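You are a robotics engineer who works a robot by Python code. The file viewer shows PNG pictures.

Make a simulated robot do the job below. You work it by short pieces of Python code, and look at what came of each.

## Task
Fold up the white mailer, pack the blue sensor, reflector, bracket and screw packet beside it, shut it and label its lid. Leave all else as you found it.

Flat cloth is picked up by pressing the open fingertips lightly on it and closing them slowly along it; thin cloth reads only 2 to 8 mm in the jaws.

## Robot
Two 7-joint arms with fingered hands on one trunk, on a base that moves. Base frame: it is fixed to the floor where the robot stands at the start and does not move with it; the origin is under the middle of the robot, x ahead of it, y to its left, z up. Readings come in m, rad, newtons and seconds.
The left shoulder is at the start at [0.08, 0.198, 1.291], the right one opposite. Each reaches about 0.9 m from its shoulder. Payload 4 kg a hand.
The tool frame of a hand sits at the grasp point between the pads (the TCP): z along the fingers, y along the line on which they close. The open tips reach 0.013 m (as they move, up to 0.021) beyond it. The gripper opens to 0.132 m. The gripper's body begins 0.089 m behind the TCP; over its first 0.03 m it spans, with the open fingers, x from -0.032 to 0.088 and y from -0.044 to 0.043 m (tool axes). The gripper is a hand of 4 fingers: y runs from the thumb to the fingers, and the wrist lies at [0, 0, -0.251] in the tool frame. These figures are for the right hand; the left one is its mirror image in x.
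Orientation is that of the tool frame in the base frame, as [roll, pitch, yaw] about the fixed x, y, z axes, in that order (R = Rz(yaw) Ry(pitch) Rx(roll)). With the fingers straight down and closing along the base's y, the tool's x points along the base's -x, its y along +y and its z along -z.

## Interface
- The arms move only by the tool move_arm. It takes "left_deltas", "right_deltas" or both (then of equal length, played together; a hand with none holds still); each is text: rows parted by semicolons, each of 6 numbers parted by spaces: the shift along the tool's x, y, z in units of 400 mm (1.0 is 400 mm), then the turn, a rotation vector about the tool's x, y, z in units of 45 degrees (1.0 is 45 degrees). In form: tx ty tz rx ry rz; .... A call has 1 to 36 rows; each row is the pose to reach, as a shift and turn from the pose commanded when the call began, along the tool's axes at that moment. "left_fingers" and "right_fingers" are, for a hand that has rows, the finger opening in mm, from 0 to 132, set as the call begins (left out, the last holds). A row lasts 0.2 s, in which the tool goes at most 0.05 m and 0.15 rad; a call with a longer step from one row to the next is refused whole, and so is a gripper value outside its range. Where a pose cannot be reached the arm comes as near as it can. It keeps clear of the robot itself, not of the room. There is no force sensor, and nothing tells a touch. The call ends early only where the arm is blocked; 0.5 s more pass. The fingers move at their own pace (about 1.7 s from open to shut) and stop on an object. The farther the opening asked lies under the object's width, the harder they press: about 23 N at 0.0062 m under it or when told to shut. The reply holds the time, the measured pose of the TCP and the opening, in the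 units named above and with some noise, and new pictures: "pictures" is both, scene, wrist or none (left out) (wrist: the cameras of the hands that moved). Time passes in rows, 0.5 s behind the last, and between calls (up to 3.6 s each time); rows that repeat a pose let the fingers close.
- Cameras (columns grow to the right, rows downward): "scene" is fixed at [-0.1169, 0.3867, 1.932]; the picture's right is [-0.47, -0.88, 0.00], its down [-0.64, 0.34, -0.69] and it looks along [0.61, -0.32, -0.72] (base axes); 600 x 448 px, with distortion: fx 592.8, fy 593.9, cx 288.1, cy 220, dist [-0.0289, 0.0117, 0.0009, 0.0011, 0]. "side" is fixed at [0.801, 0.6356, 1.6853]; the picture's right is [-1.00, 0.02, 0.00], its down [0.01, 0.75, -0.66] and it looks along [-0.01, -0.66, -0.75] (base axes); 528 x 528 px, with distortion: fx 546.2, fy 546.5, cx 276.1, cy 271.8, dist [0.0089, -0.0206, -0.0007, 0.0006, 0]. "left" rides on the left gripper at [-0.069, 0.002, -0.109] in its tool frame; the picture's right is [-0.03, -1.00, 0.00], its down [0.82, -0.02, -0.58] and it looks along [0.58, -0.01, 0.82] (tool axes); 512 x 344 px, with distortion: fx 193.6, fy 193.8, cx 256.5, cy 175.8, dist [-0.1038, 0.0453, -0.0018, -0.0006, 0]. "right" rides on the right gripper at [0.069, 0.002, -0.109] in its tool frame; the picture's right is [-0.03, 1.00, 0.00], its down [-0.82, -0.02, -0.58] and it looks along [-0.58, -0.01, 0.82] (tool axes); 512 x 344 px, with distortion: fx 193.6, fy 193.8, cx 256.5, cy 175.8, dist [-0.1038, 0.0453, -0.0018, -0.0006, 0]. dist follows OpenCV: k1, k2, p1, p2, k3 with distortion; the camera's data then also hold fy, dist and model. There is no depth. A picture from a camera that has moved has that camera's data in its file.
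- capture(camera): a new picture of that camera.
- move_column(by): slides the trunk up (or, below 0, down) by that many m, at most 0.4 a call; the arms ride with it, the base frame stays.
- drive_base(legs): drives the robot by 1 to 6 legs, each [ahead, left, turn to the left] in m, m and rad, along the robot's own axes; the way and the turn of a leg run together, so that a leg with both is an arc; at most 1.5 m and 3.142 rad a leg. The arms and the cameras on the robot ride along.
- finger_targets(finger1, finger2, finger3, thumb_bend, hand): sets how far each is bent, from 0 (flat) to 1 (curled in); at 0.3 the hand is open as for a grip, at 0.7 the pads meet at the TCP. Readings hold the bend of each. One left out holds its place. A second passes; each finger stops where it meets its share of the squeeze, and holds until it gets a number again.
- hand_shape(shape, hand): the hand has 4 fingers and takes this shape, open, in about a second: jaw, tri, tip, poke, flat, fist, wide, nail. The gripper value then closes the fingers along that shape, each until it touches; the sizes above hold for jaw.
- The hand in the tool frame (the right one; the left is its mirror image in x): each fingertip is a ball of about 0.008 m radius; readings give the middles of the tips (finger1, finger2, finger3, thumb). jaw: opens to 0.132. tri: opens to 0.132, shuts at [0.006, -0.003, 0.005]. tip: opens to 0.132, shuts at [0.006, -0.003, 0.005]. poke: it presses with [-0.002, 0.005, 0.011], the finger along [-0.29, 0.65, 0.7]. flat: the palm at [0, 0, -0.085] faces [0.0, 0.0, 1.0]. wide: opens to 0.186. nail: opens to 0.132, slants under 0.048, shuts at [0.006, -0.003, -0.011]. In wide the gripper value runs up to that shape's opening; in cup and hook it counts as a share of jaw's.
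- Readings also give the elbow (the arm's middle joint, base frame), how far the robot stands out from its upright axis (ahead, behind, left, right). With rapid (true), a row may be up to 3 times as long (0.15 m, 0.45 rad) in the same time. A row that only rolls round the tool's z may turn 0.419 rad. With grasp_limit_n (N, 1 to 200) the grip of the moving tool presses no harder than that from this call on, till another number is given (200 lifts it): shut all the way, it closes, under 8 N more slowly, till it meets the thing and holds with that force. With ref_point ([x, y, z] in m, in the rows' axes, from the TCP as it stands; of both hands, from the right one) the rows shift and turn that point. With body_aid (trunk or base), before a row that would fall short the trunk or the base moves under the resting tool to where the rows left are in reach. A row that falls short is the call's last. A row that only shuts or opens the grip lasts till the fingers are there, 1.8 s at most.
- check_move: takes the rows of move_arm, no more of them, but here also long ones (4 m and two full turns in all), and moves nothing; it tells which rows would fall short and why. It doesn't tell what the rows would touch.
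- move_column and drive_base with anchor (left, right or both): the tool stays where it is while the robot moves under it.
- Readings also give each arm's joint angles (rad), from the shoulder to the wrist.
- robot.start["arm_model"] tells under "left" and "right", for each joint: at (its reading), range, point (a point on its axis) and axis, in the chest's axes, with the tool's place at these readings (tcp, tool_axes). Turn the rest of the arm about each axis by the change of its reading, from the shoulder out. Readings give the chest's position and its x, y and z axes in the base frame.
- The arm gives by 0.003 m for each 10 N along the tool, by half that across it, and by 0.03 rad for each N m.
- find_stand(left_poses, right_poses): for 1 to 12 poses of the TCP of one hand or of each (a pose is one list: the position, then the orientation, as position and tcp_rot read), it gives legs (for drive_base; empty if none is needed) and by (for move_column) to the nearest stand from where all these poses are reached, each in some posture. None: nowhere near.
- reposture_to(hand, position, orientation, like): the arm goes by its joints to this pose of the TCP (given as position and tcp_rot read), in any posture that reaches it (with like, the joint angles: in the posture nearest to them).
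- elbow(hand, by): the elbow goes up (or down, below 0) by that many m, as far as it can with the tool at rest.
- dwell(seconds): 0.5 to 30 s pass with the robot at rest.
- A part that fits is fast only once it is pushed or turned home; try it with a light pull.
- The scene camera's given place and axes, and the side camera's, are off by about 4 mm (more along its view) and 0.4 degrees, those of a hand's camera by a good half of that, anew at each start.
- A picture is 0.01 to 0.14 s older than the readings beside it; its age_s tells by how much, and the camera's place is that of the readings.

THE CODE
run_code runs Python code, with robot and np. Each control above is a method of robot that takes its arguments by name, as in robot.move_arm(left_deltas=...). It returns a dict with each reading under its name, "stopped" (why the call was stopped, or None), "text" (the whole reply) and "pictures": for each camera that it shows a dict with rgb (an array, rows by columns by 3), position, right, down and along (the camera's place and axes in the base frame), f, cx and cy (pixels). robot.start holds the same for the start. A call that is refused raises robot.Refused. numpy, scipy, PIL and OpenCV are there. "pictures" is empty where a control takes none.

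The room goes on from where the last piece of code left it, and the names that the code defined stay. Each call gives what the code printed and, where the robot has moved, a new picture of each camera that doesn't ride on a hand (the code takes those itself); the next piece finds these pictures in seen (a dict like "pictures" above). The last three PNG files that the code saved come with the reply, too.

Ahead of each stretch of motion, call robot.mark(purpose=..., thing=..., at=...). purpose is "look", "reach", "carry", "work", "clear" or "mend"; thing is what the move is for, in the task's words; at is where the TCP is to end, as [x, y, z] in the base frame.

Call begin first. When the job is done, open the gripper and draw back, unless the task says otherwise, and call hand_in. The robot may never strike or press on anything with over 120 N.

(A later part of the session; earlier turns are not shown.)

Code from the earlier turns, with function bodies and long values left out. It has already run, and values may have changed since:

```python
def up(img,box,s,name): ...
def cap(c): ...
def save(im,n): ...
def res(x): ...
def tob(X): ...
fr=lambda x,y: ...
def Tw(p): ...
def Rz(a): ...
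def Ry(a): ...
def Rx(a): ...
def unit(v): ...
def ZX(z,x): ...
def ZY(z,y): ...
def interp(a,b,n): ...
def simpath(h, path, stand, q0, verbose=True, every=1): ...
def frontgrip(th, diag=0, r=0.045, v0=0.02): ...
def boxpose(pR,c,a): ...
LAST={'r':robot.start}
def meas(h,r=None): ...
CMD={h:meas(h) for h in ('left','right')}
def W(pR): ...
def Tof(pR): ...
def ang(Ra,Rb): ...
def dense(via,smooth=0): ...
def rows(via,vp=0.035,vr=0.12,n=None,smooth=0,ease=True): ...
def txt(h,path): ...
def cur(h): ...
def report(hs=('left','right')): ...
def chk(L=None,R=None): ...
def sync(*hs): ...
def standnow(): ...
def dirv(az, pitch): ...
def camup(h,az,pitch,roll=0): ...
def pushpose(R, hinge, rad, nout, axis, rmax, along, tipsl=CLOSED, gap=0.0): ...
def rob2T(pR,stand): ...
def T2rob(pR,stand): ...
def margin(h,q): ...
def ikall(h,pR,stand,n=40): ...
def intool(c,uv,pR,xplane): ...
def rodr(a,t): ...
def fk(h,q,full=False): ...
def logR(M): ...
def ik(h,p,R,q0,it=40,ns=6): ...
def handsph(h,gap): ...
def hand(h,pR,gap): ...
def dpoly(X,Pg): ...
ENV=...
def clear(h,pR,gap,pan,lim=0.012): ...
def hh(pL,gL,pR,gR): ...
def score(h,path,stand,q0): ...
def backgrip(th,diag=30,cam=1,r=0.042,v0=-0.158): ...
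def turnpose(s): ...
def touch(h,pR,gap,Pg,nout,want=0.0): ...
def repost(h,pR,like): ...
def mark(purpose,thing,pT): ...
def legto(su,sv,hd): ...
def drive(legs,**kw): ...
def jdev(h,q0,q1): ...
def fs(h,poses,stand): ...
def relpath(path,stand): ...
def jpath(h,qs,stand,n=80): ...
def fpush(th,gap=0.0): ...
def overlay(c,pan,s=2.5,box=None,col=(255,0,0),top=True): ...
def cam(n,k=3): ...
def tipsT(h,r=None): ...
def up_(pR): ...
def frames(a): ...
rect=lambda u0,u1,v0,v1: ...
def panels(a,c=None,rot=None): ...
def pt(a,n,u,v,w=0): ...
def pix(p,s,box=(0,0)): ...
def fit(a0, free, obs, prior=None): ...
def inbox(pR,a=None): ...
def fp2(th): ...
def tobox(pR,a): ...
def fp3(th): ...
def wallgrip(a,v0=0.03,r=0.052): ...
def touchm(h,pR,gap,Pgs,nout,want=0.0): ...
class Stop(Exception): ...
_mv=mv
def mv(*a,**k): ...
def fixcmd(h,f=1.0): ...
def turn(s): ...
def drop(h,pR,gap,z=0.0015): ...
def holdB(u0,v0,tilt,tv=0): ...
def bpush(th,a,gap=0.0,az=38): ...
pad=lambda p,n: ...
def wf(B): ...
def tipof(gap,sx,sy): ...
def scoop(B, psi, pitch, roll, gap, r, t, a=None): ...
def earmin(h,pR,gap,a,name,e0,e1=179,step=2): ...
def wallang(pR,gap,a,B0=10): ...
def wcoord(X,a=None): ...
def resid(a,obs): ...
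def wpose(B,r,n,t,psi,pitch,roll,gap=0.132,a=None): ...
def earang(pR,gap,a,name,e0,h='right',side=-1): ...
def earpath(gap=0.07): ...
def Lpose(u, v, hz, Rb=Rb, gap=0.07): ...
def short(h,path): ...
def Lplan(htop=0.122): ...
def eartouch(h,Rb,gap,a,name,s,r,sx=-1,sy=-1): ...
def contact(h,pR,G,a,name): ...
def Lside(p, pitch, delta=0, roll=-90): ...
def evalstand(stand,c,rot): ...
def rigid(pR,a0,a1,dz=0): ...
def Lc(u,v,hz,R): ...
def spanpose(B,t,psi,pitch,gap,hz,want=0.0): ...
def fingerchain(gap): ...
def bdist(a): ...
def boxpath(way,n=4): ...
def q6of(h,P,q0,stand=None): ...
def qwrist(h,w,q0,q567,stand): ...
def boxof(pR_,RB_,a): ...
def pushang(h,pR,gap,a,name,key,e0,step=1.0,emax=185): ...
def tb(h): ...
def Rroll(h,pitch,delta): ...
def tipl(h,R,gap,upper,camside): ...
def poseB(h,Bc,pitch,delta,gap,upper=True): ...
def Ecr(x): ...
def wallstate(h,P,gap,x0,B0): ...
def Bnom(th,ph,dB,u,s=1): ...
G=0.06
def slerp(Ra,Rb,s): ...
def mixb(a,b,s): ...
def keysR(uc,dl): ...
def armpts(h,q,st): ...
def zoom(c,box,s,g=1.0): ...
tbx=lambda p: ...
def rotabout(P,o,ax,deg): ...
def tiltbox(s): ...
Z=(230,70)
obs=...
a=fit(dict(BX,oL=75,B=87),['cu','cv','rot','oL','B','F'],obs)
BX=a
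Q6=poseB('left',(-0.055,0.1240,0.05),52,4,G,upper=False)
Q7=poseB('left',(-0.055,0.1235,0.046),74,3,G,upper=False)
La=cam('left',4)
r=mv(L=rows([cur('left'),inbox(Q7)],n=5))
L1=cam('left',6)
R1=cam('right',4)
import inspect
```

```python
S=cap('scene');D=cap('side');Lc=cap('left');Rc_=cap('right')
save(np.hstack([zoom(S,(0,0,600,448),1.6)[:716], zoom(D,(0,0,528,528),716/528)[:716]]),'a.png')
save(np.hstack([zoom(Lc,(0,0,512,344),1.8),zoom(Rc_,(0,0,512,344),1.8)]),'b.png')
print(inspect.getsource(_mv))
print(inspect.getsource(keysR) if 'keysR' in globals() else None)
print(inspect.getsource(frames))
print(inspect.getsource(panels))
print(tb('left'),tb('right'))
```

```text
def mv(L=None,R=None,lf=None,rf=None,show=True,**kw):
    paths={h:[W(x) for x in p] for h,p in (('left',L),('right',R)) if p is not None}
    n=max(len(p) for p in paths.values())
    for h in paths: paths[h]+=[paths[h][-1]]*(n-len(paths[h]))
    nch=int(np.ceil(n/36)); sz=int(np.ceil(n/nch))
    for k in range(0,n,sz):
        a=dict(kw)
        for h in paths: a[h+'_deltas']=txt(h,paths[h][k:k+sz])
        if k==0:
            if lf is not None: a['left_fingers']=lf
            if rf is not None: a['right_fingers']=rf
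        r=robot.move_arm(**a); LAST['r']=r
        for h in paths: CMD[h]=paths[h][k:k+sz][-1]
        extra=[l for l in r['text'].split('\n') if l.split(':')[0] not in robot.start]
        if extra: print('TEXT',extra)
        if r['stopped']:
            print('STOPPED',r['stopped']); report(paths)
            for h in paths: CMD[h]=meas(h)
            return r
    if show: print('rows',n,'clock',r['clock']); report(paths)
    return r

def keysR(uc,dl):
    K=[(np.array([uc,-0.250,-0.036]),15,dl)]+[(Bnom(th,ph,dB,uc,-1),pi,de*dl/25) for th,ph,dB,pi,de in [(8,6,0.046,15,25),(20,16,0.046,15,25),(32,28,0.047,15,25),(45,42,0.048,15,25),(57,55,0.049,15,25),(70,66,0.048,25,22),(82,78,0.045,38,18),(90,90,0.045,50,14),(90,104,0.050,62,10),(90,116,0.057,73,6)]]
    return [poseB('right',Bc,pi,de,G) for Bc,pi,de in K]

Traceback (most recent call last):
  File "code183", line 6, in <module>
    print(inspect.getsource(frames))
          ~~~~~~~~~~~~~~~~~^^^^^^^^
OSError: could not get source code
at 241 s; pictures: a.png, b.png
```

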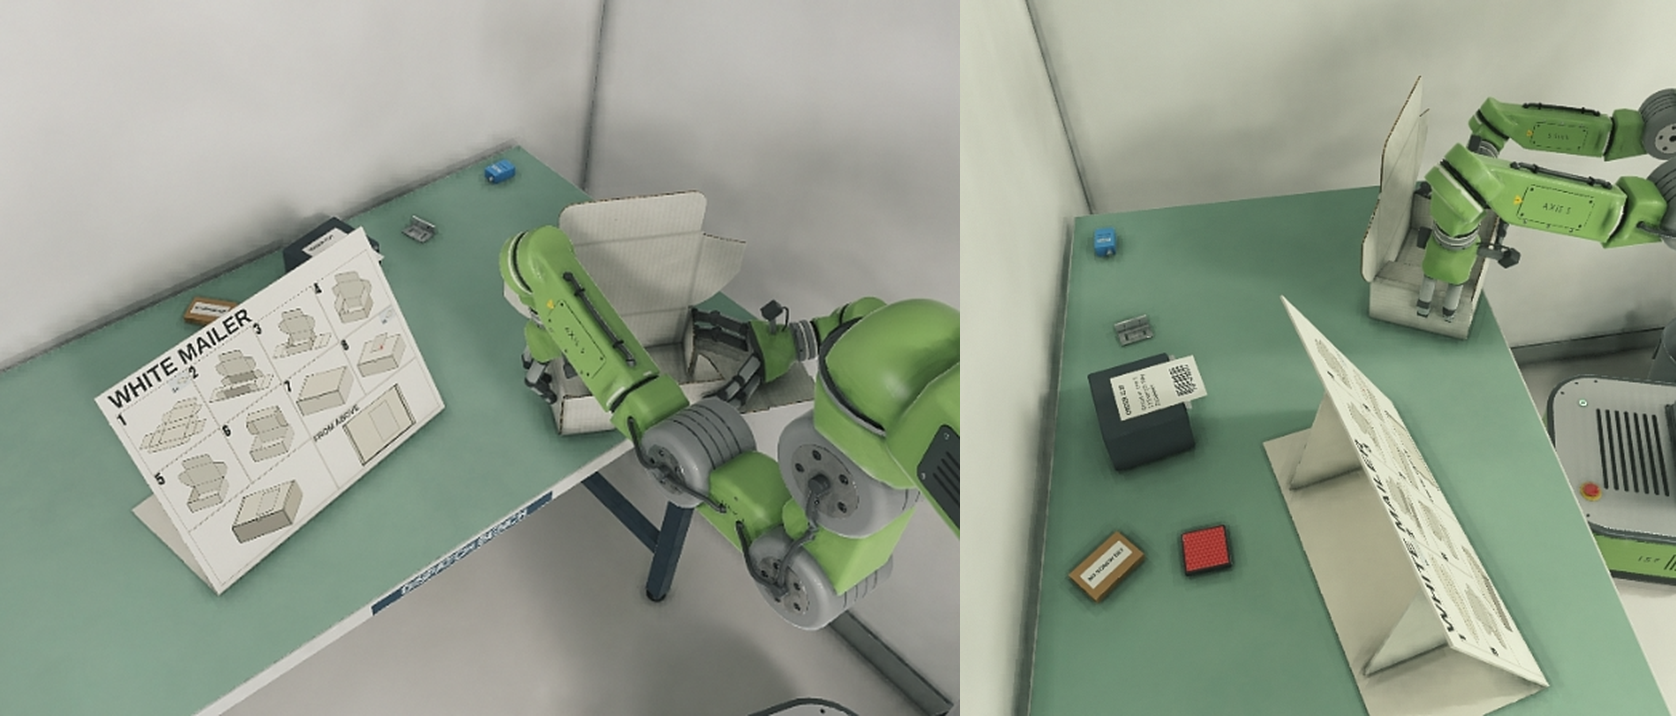

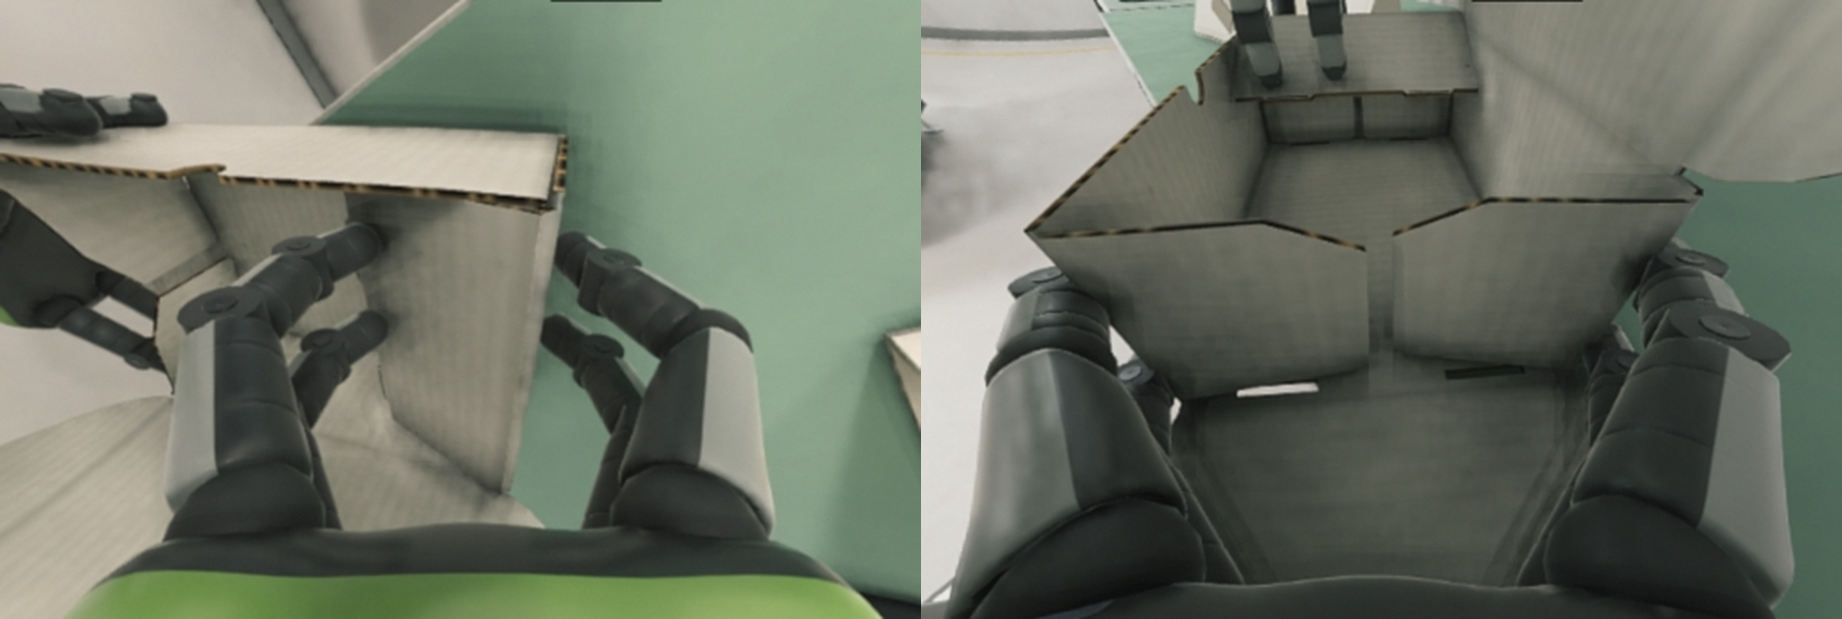

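```python
print(tb('left'),tb('right'))
P0=cur('left'); P1=inbox(((-0.040,0.1135,0.038),Rroll('left',77,5)))
path=[P0]*3+rows([P0,P1],n=10)+[P1]*3
print(short('left',path))
mark('work','left side wall of the mailer',P1[0])
r=mv(L=path,lf=0)
print(r['text'][:1500])
print(tb('left'),tb('right'))
Lc=cap('left');Rc_=cap('right')
save(np.hstack([zoom(Lc,(0,0,512,344),1.8),zoom(Rc_,(0,0,512,344),1.8)]),'b.png')
save(np.hstack([zoom(Lc,(195,60,330,300),4,1.2),zoom(Rc_,(150,0,330,120),8,1.4)]),'c.png')
```

```text
[[-0.0536  0.0518  0.0692]
 [-0.0181  0.0532  0.0713]
 [-0.0186  0.1271  0.0492]
 [-0.0552  0.1248  0.0486]] [[ 0.089  -0.0993  0.0517]
 [ 0.0847 -0.107   0.0158]
 [-0.083  -0.1005  0.0146]
 [-0.0863 -0.093   0.0506]]
every row is in reach
TEXT ["left joints allow a turn about the tool's z of: [2.269, -4.363]"]
rows 16 clock 244.6
left T [-0.011   0.1616  0.0479] err mm [ 2.2 -1.4  9.9] deg [-0.2 -0.6 -0.1] open 0.0218 q [0.283, -0.024, 1.222, 0.674, 1.176, -2.41, -1.066]
clock: 244.6
left_position: [0.6279, -0.1642, 0.9004]
left_tcp_rot: [2.916, -0.096, -0.364]
left_opening: 0.0218
left_shape: wide
left_bend: [0.71, 0.71, 0.7, 0.65]
left_fingertips: [[-0.0181, 0.0104, 0.0016], [0.0178, 0.0084, 0.0029], [0.0178, -0.0099, 0.0], [-0.0177, -0.01, -0.0004]]
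left_joint angles: [0.283, -0.024, 1.222, 0.674, 1.176, -2.41, -1.066]
left_elbow: [0.3262, -0.1361, 1.0856]
right_position: [0.5833, -0.3756, 0.8875]
right_tcp_rot: [3.088, -1.31, 1.197]
right_opening: 0.1621
right_shape: wide
right_bend: [0.18, 0.22, 0.2, 0.03]
right_fingertips: [[0.0178, 0.0873, -0.0018], [-0.0183, 0.0834, -0.0002], [-0.0179, -0.0851, -0.0029], [0.0196, -0.088, -0.0052]]
right_joint angles: [-0.04, -0.035, 0.374, 1.295, 1.733, -1.543, 0.581]
right_elbow: [0.1786, -0.5572, 0.9668]
left joints allow a turn about the tool's z of: [2.269, -4.363]
trunk travel left (down, up): [-0.692, 0.148]
robot x, y, heading: [0.0484, -0.3404, -0.169]
stands out: [0.629, 0.275, 0.391, 0.275]
chest position: [0.05, -0.3408, 1.2816]
chest axes: [[0.9862, -0.1654, 0.0006], [0.1654, 0.9862, 0.0014], [-0.0008, -0.0013, 1.0]]
[[-0.0553  0.1027  0.0469]
 [-0.0194  0.1051  0.0487]
 [-0.0196  0.1235  0.0474]
 [-0.055   0.1231  0.0444]] [[ 0.0872 -0.1001  0.0539]
 [ 0.0835 -0.1077  0.0185]
 [-0.085  -0.103   0.0173]
 [-0.088  -0.0954  0.0541]]
at 245 s; pictures: scene, side, b.png, c.png
```

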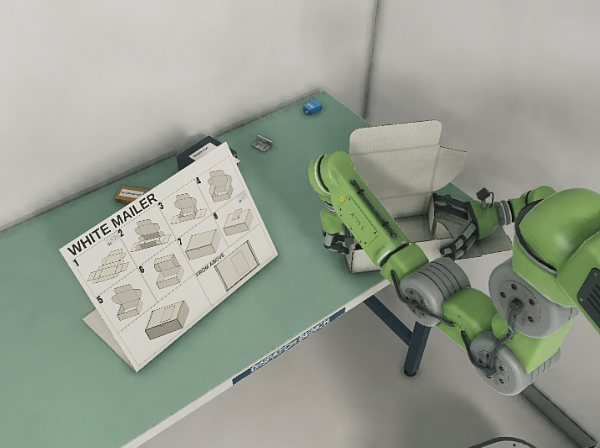

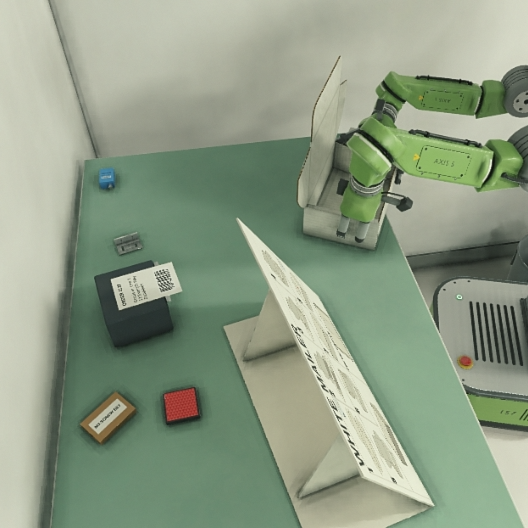

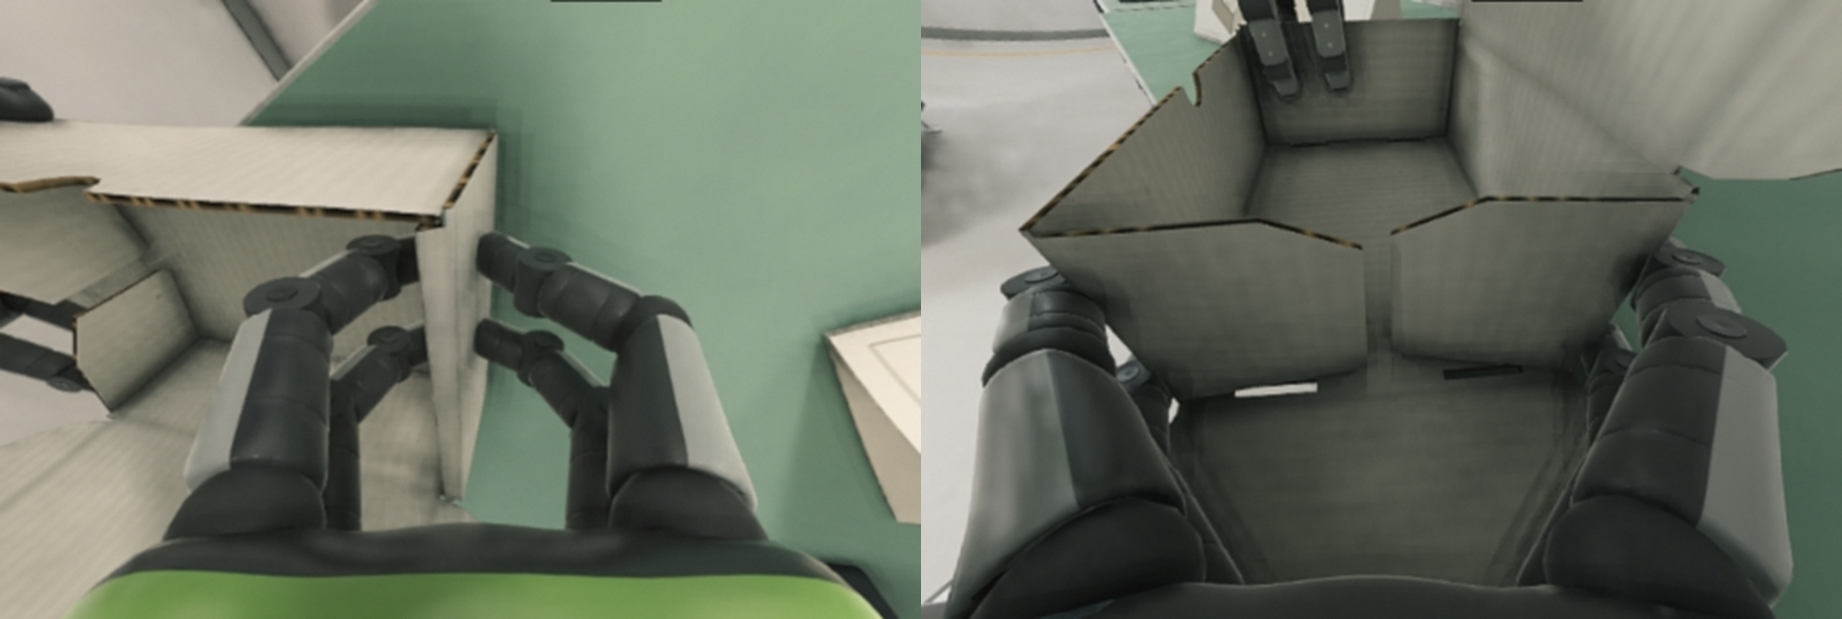

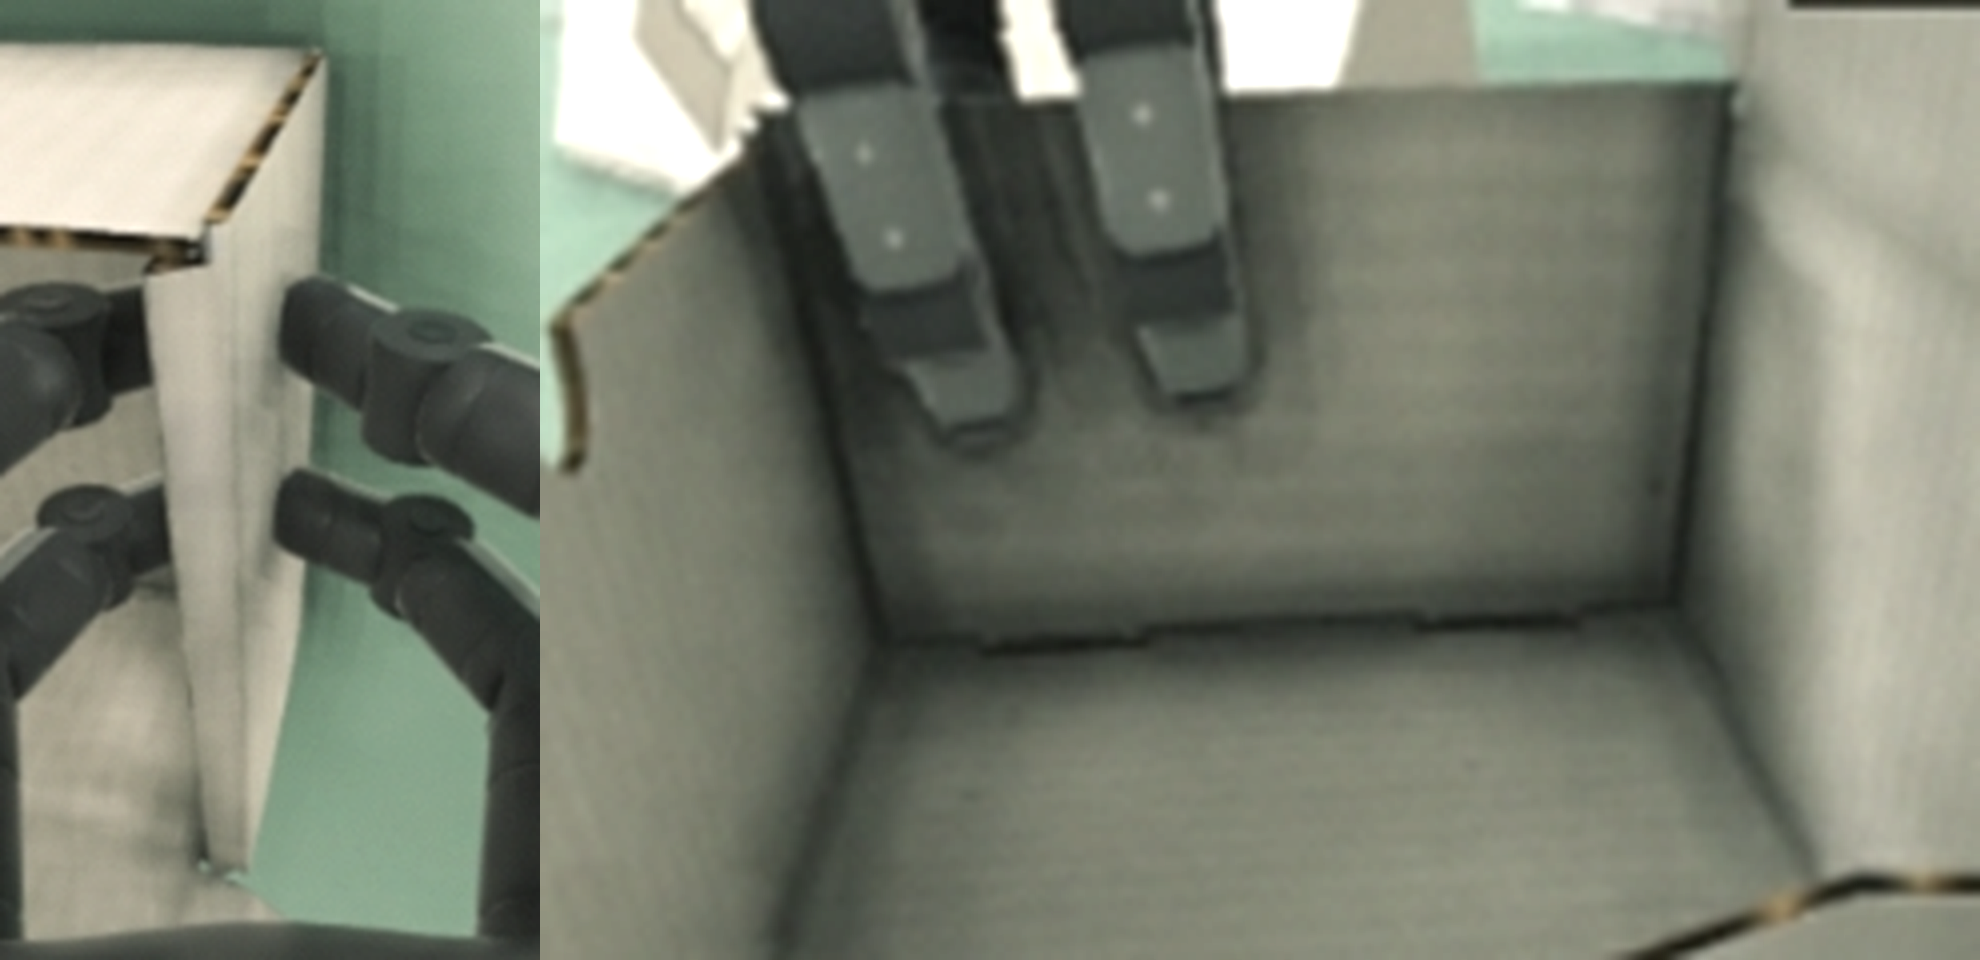

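```python
def avg(c,n=6):
    ims=[cap(c) for _ in range(n)]; o=dict(ims[-1]); o['rgb']=np.clip(np.mean([i['rgb'].astype(float) for i in ims],0),0,255).astype(np.uint8); return o
Lc=avg('left');Rc_=avg('right')
save(np.hstack([zoom(Lc,(215,100,285,170),12,1.2),zoom(Lc,(225,240,275,290),16.8,1.2)]),'b.png')
save(zoom(Rc_,(185,62,300,92),16,1.9),'c.png')
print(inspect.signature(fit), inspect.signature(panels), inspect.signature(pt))
print(list(panels(BX).keys()))
print(Tof(meas('left'))[0], tobox(Tof(meas('left')),BX)[0], tobox(cur('left'),BX)[0])
```

```text
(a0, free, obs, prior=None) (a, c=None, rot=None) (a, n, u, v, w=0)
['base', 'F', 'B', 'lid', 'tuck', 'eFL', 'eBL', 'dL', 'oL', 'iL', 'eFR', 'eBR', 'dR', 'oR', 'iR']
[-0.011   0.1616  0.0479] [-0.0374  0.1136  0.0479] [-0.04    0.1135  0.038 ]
at 245 s; pictures: b.png, c.png
```

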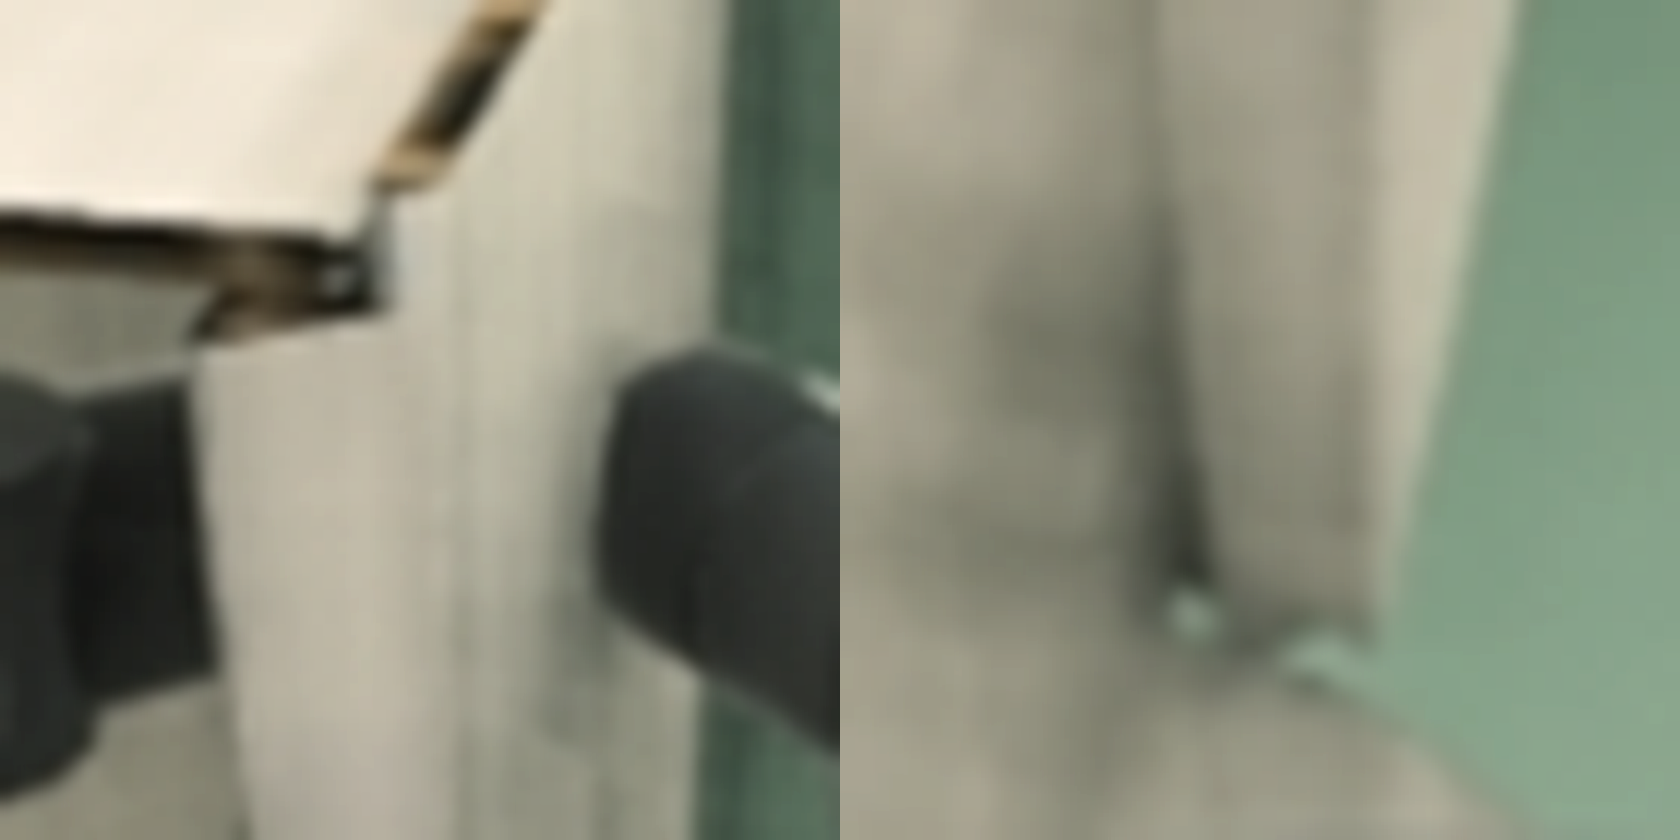

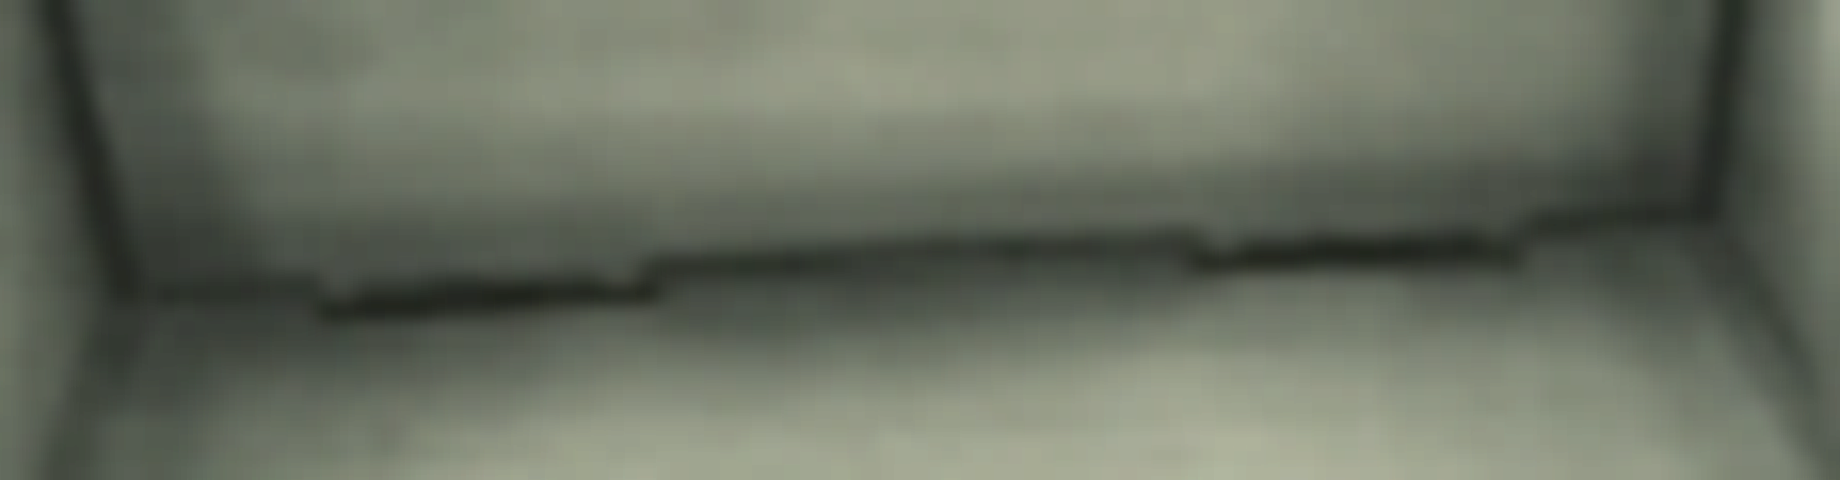

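```python
print(ENV.keys())
BX.update(oL=90,iL=180,kL=0,B=91,F=91)
print(np.round(panels(BX)['iL'],3))
print(tobox(cur('right'),BX))
```

```text
dict_keys(['table', 'tfront', 'board', 'wall', 'bwall'])
[[-0.044  0.179  0.079]
 [ 0.082  0.099  0.079]
 [ 0.079  0.101  0.002]
 [-0.041  0.177  0.002]]
(array([-0.0002, -0.096 ,  0.033 ]), array([[ 0.0111,  0.9991,  0.0413],
       [ 0.2586, -0.0428,  0.965 ],
       [ 0.9659,  0.    , -0.2588]]))
at 245 s; pictures: none, as the robot has not moved
```

```python
st=standnow(); print(st)
BX.update(dL=0,dR=0,eFR=98,eBR=100,oR=0,iR=0,B=88)
pan=panels(BX)
R0=cur('right')
A=[R0,inbox(((0.0,-0.158,0.046),tobox(R0,BX)[1]))]
pa=[R0]+rows(A,n=4)
Rp=Rroll('right',62,0)
RB=tobox(R0,BX)[1]
via=[A[1],inbox(((-0.002,-0.180,0.070),RB)),inbox(((0.0,-0.165,0.125),slerp(RB,Rp,0.25))),inbox(((0.012,-0.07,0.15),slerp(RB,Rp,0.7))),inbox(((0.030,0.05,0.14),Rp)),inbox(((0.034,0.112,0.118),Rp)),inbox(((0.034,0.1165,0.104),Rp))]
pb=rows(via,vp=0.04,vr=0.13,smooth=4)
Lp=Tof(meas('left'))
for i,p in enumerate(pa): print('a',i,np.round(tobox(p,BX)[0],3),clear('right',p,0.186,pan))
for i,p in enumerate(pb):
    g=max(0.0,0.186-0.078*0.2*(i+1)); print('b',i,np.round(tobox(p,BX)[0],3),round(g,3),clear('right',p,g,pan),hh(Lp,0.006,p,g))
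pp=inbox(((0.034,0.1165,0.082),Rp))
print(short('right',pa+pb+[pp]))
q,w=simpath('right',pa+pb+[pp],st,np.array(LAST['r']['right_joint angles']),every=3)
```

```text
(np.float64(-0.6115393842049774), np.float64(0.09474467345277507), np.float64(-20.32669554291906), np.float64(1.2816))
a 0 [-0.    -0.096  0.033] ['F/fing 2', 'B/fing 4', 'eFR/fing 2', 'eBR/fing 4']
a 1 [-0.    -0.109  0.036] ['F/fing 12', 'eFR/fing 12']
a 2 [-0.    -0.135  0.041] []
a 3 [-0.    -0.15   0.044] []
a 4 [ 0.    -0.158  0.046] []
b 0 [-0.001 -0.171  0.06 ] 0.17 [] fing-tip 239
b 1 [-0.002 -0.176  0.084] 0.155 ['dR/tip 3'] fing-tip 243
b 2 [-0.001 -0.172  0.099] 0.139 ['dR/tip 2'] fing-tip 240
b 3 [-0.    -0.168  0.115] 0.124 ['dR/dist 1'] fing-tip 232
b 4 [ 0.001 -0.159  0.127] 0.108 ['dR/fing 5'] fing-tip 219
b 5 [ 0.003 -0.144  0.131] 0.092 ['dR/fing 9'] fing-tip 201
b 6 [ 0.005 -0.128  0.135] 0.077 ['dR/fing 11'] fing-tip 184
b 7 [ 0.007 -0.113  0.139] 0.061 [] fing-tip 169
b 8 [ 0.008 -0.098  0.143] 0.046 [] fing-tip 155
b 9 [ 0.01  -0.083  0.147] 0.03 [] fing-tip 143
b 10 [ 0.013 -0.064  0.149] 0.014 [] fing-tip 129
b 11 [ 0.017 -0.036  0.147] 0.0 [] fing-tip 105
b 12 [ 0.021 -0.007  0.145] 0.0 [] fing-tip 79
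b 13 [0.026 0.022 0.142] 0.0 ['tuck/wrist 10'] fing-tip 56
b 14 [0.03  0.054 0.138] 0.0 [] fing-tip 33
b 15 [0.033 0.091 0.125] 0.0 ['tuck/wrist 10'] palm-fing 18
b 16 [0.034 0.111 0.114] 0.0 ['tuck/wrist 8'] palm-fing 21
b 17 [0.034 0.116 0.104] 0.0 ['tuck/wrist 8', 'eBL/tip 11', 'oL/tip 8', 'iL/tip 7'] palm-fing 20
every row is in reach
0 [-0.092 -0.035  0.033] e0.0000 [-0.05 -0.04  0.39  1.28  1.73 -1.53  0.59] elb [-0.52 -0.14  0.12] wr [-0.23 -0.23  0.1 ]
3 [-0.121 -0.081  0.044] e0.0000 [ 0.09 -0.1   0.45  1.31  1.82 -1.72  0.66] elb [-0.54 -0.15  0.12] wr [-0.26 -0.28  0.11]
6 [-0.137 -0.102  0.084] e0.0000 [ 0.15 -0.12  0.55  1.36  1.88 -1.92  0.77] elb [-0.53 -0.16  0.13] wr [-0.27 -0.3   0.16]
9 [-0.125 -0.089  0.127] e0.0000 [ 0.07 -0.01  0.64  1.35  1.88 -2.15  0.77] elb [-0.49 -0.17  0.15] wr [-0.22 -0.29  0.24]
12 [-0.096 -0.053  0.139] e0.0000 [-0.08  0.15  0.66  1.28  1.76 -2.26  0.64] elb [-0.44 -0.16  0.17] wr [-0.17 -0.24  0.29]
15 [-0.064 -0.016  0.149] e0.0000 [-0.24  0.3   0.65  1.19  1.58 -2.32  0.45] elb [-0.4  -0.14  0.2 ] wr [-0.13 -0.17  0.34]
18 [-0.007  0.05   0.142] e0.0000 [-0.45  0.59  0.48  1.02  1.21 -2.17  0.1 ] elb [-0.35 -0.09  0.24] wr [-0.07 -0.06  0.36]
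21 [0.048 0.121 0.114] e0.0000 [-0.59  0.94  0.2   0.7   0.89 -1.78 -0.19] elb [-0.31 -0.05  0.29] wr [-0.02  0.02  0.34]
23 [0.051 0.126 0.082] e0.0000 [-0.59  0.96  0.14  0.63  0.84 -1.65 -0.27] elb [-0.31 -0.05  0.29] wr [-0.01  0.03  0.3 ]
at 245 s; pictures: scene, side
```

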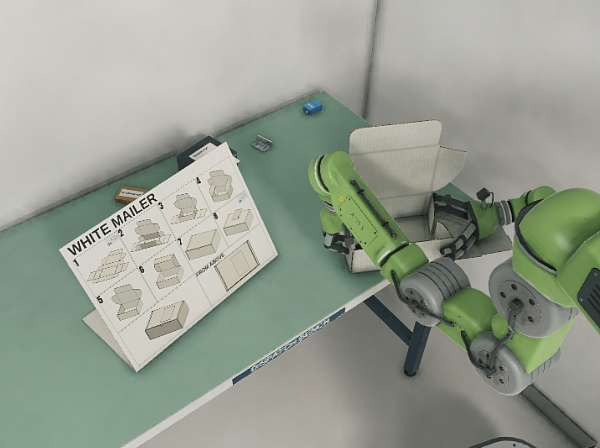

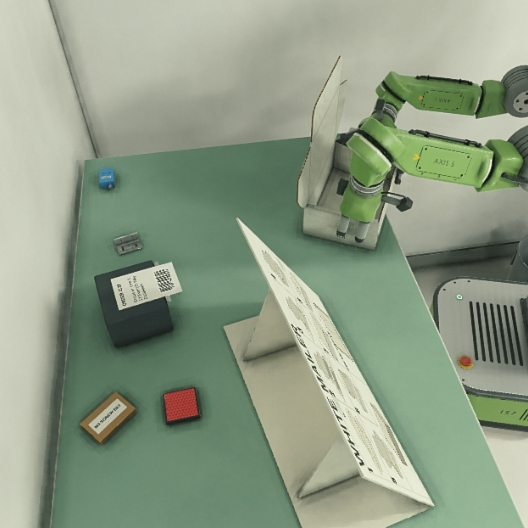

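```python
Rp=Rroll('right',62,2)
via=[A[1],inbox(((-0.014,-0.180,0.070),RB)),inbox(((-0.016,-0.165,0.125),slerp(RB,Rp,0.25))),inbox(((0.004,-0.07,0.15),slerp(RB,Rp,0.7))),inbox(((0.030,0.05,0.14),Rp)),inbox(((0.035,0.112,0.118),Rp)),inbox(((0.035,0.1165,0.104),Rp))]
pb=rows(via,vp=0.04,vr=0.13,smooth=4)
for i,p in enumerate(pb):
    g=max(0.0,0.186-0.078*0.2*(i+1)); print('b',i,clear('right',p,g,pan),hh(Lp,0.006,p,g))
L1_=(cur('left')[0]+[0,0,0.0065],cur('left')[1])
mark('reach','top of the left side wall of the mailer',via[-1][0])
r=mv(R=pa,L=rows([cur('left'),L1_],n=3),rf=186,grasp_limit_n=200)
r=mv(R=pb,rf=0)
print(tb('left'),tb('right'))
Lc=avg('left',3);Rc_=avg('right',3)
save(np.hstack([zoom(Lc,(0,0,512,344),1.8),zoom(Rc_,(0,0,512,344),1.8)]),'b.png')
save(np.hstack([zoom(Lc,(195,60,330,300),4,1.2),zoom(Rc_,(190,100,330,260),6,1.2)]),'c.png')
```

```text
b 0 [] fing-tip 239
b 1 ['dR/tip 9'] fing-tip 245
b 2 [] fing-tip 239
b 3 [] fing-tip 227
b 4 [] fing-tip 216
b 5 [] fing-tip 198
b 6 [] fing-tip 182
b 7 [] fing-tip 167
b 8 [] fing-tip 153
b 9 [] fing-tip 141
b 10 [] fing-tip 128
b 11 [] fing-tip 104
b 12 [] fing-tip 78
b 13 [] fing-tip 55
b 14 [] fing-tip 33
b 15 [] palm-fing 18
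b 16 [] palm-fing 20
b 17 ['eBL/tip 12', 'oL/tip 7', 'iL/tip 7'] palm-fing 20
TEXT ["left joints allow a turn about the tool's z of: [2.269, -4.363]", "right joints allow a turn about the tool's z of: [2.443, -3.665]"]
rows 5 clock 246.2
left T [-0.0115  0.162   0.0472] err mm [ 1.7 -1.   2.7] deg [-0.1 -0.2 -0. ] open 0.0215 q [0.283, -0.033, 1.239, 0.668, 1.185, -2.423, -1.054]
right T [-0.125  -0.0864  0.0476] err mm [0.6 1.  1.6] deg [-0.1 -0.1 -0.1] open 0.1848 q [0.113, -0.098, 0.428, 1.353, 1.834, -1.758, 0.684]
TEXT ["right joints allow a turn about the tool's z of: [3.316, -2.793]"]
rows 18 clock 250.3
right T [0.0434 0.113  0.1099] err mm [ -8.2 -12.1   5.9] deg [-2.3  1.5 -2.2] open 0.1561 q [-0.6, 0.909, 0.143, 0.841, 0.841, -1.855, -0.084]
[[-0.0507  0.1061  0.0469]
 [-0.0203  0.1397  0.0544]
 [-0.0231  0.1585  0.0367]
 [-0.0571  0.1289  0.0459]] [[0.0199 0.1858 0.157 ]
 [0.054  0.1344 0.1209]
 [0.0491 0.0239 0.0748]
 [0.0099 0.0044 0.079 ]]
at 250 s; pictures: scene, side, b.png, c.png
```

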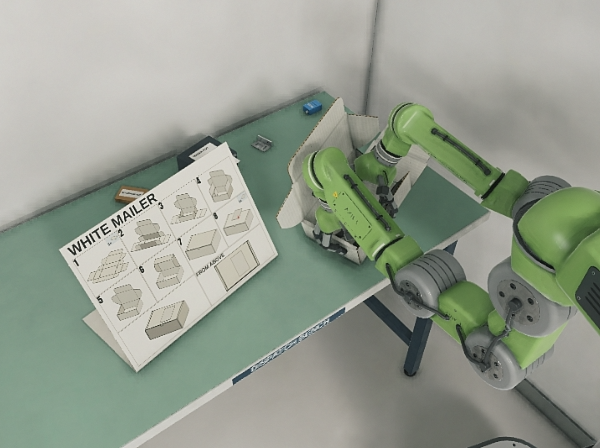

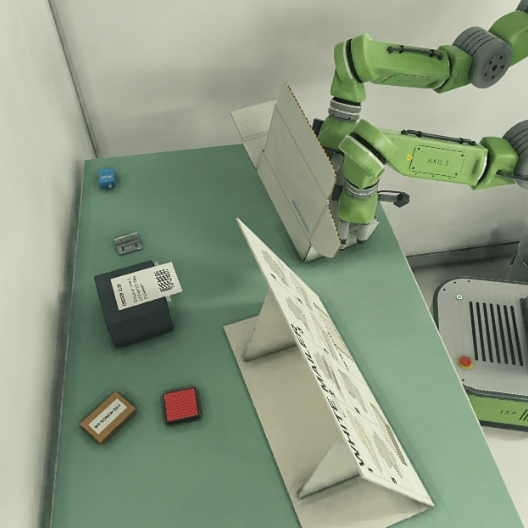

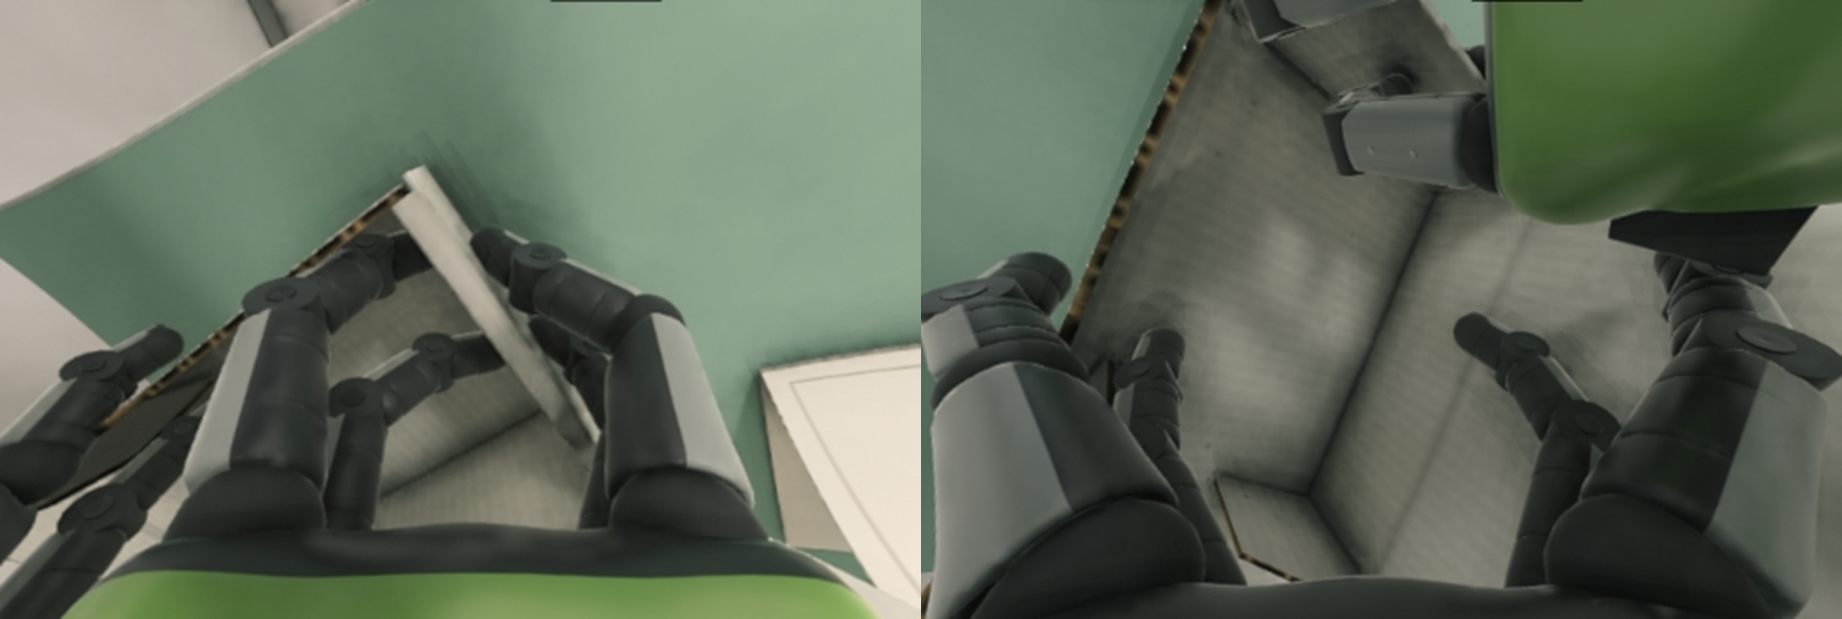

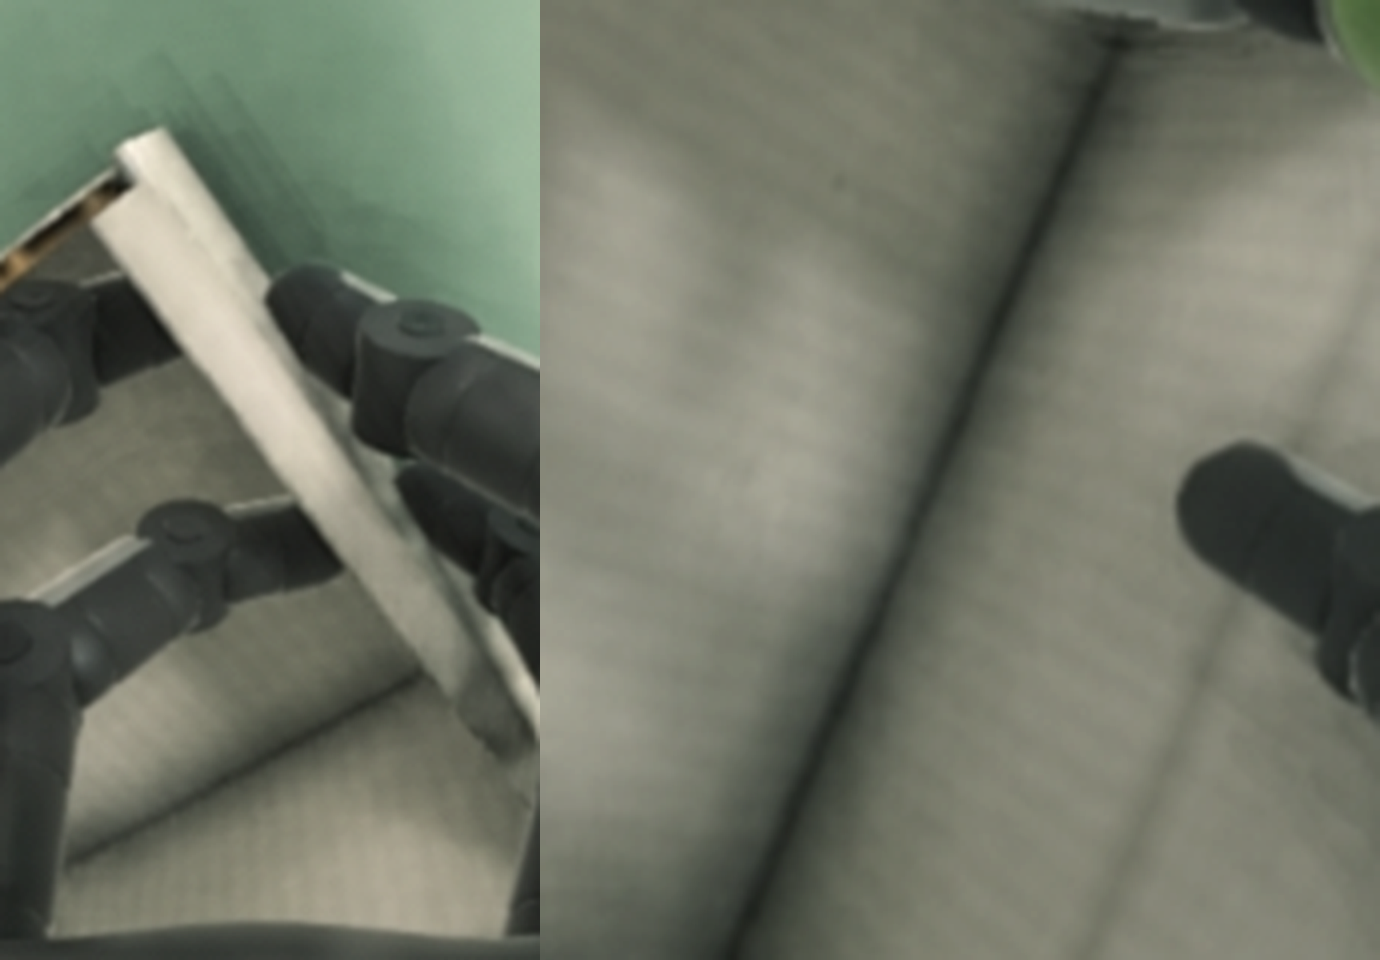

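```python
print(LAST['r']['text'])
report(['left','right'])
S=avg('scene',4);D=avg('side',4)
save(np.hstack([zoom(S,(260,80,470,290),4.5),zoom(D,(210,60,420,270),4.5)]),'a.png')
save(np.hstack([zoom(Lc,(0,0,512,344),1.9,1.2),zoom(Rc_,(0,0,512,344),1.9,1.3)]),'b.png')
```

```text
clock: 250.3
left_position: [0.6333, -0.1551, 0.9021]
left_tcp_rot: [2.906, -0.021, -0.203]
left_opening: 0.0206
left_shape: wide
left_bend: [0.67, 0.8, 0.54, 0.66]
left_fingertips: [[-0.018, 0.014, 0.0058], [0.0181, -0.0113, -0.0073], [0.0183, -0.0339, 0.0055], [-0.0202, -0.0091, 0.0012]]
left_joint angles: [0.295, 0.031, 1.236, 0.576, 1.168, -2.419, -0.908]
left_elbow: [0.3386, -0.1331, 1.1025]
right_position: [0.6903, -0.2019, 0.9624]
right_tcp_rot: [2.701, 0.032, 2.705]
right_opening: 0.1561
right_shape: wide
right_bend: [0.1, 0.53, 0.2, 0.0]
right_fingertips: [[0.0177, 0.0954, -0.0077], [-0.018, 0.0348, 0.0049], [-0.0176, -0.0849, -0.0006], [0.0204, -0.1022, -0.0147]]
right_joint angles: [-0.6, 0.909, 0.143, 0.841, 0.841, -1.855, -0.084]
right_elbow: [0.3671, -0.4202, 1.127]
right joints allow a turn about the tool's z of: [3.316, -2.793]
trunk travel left (down, up): [-0.692, 0.148]
robot x, y, heading: [0.0485, -0.3405, -0.169]
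stands out: [0.648, 0.275, 0.4, 0.293]
chest position: [0.0519, -0.3389, 1.2829]
chest axes: [[0.9862, -0.1658, -0.0009], [0.1658, 0.9862, 0.0008], [0.0007, -0.0009, 1.0]]
left T [-0.004   0.1695  0.0496] err mm [9.2 6.6 5.1] deg [1.3 3.5 9.1] open 0.0206 q [0.295, 0.031, 1.236, 0.576, 1.168, -2.419, -0.908]
right T [0.0434 0.113  0.1099] err mm [ -8.2 -12.1   5.9] deg [-2.3  1.5 -2.2] open 0.1561 q [-0.6, 0.909, 0.143, 0.841, 0.841, -1.855, -0.084]
at 250 s; pictures: a.png, b.png
```

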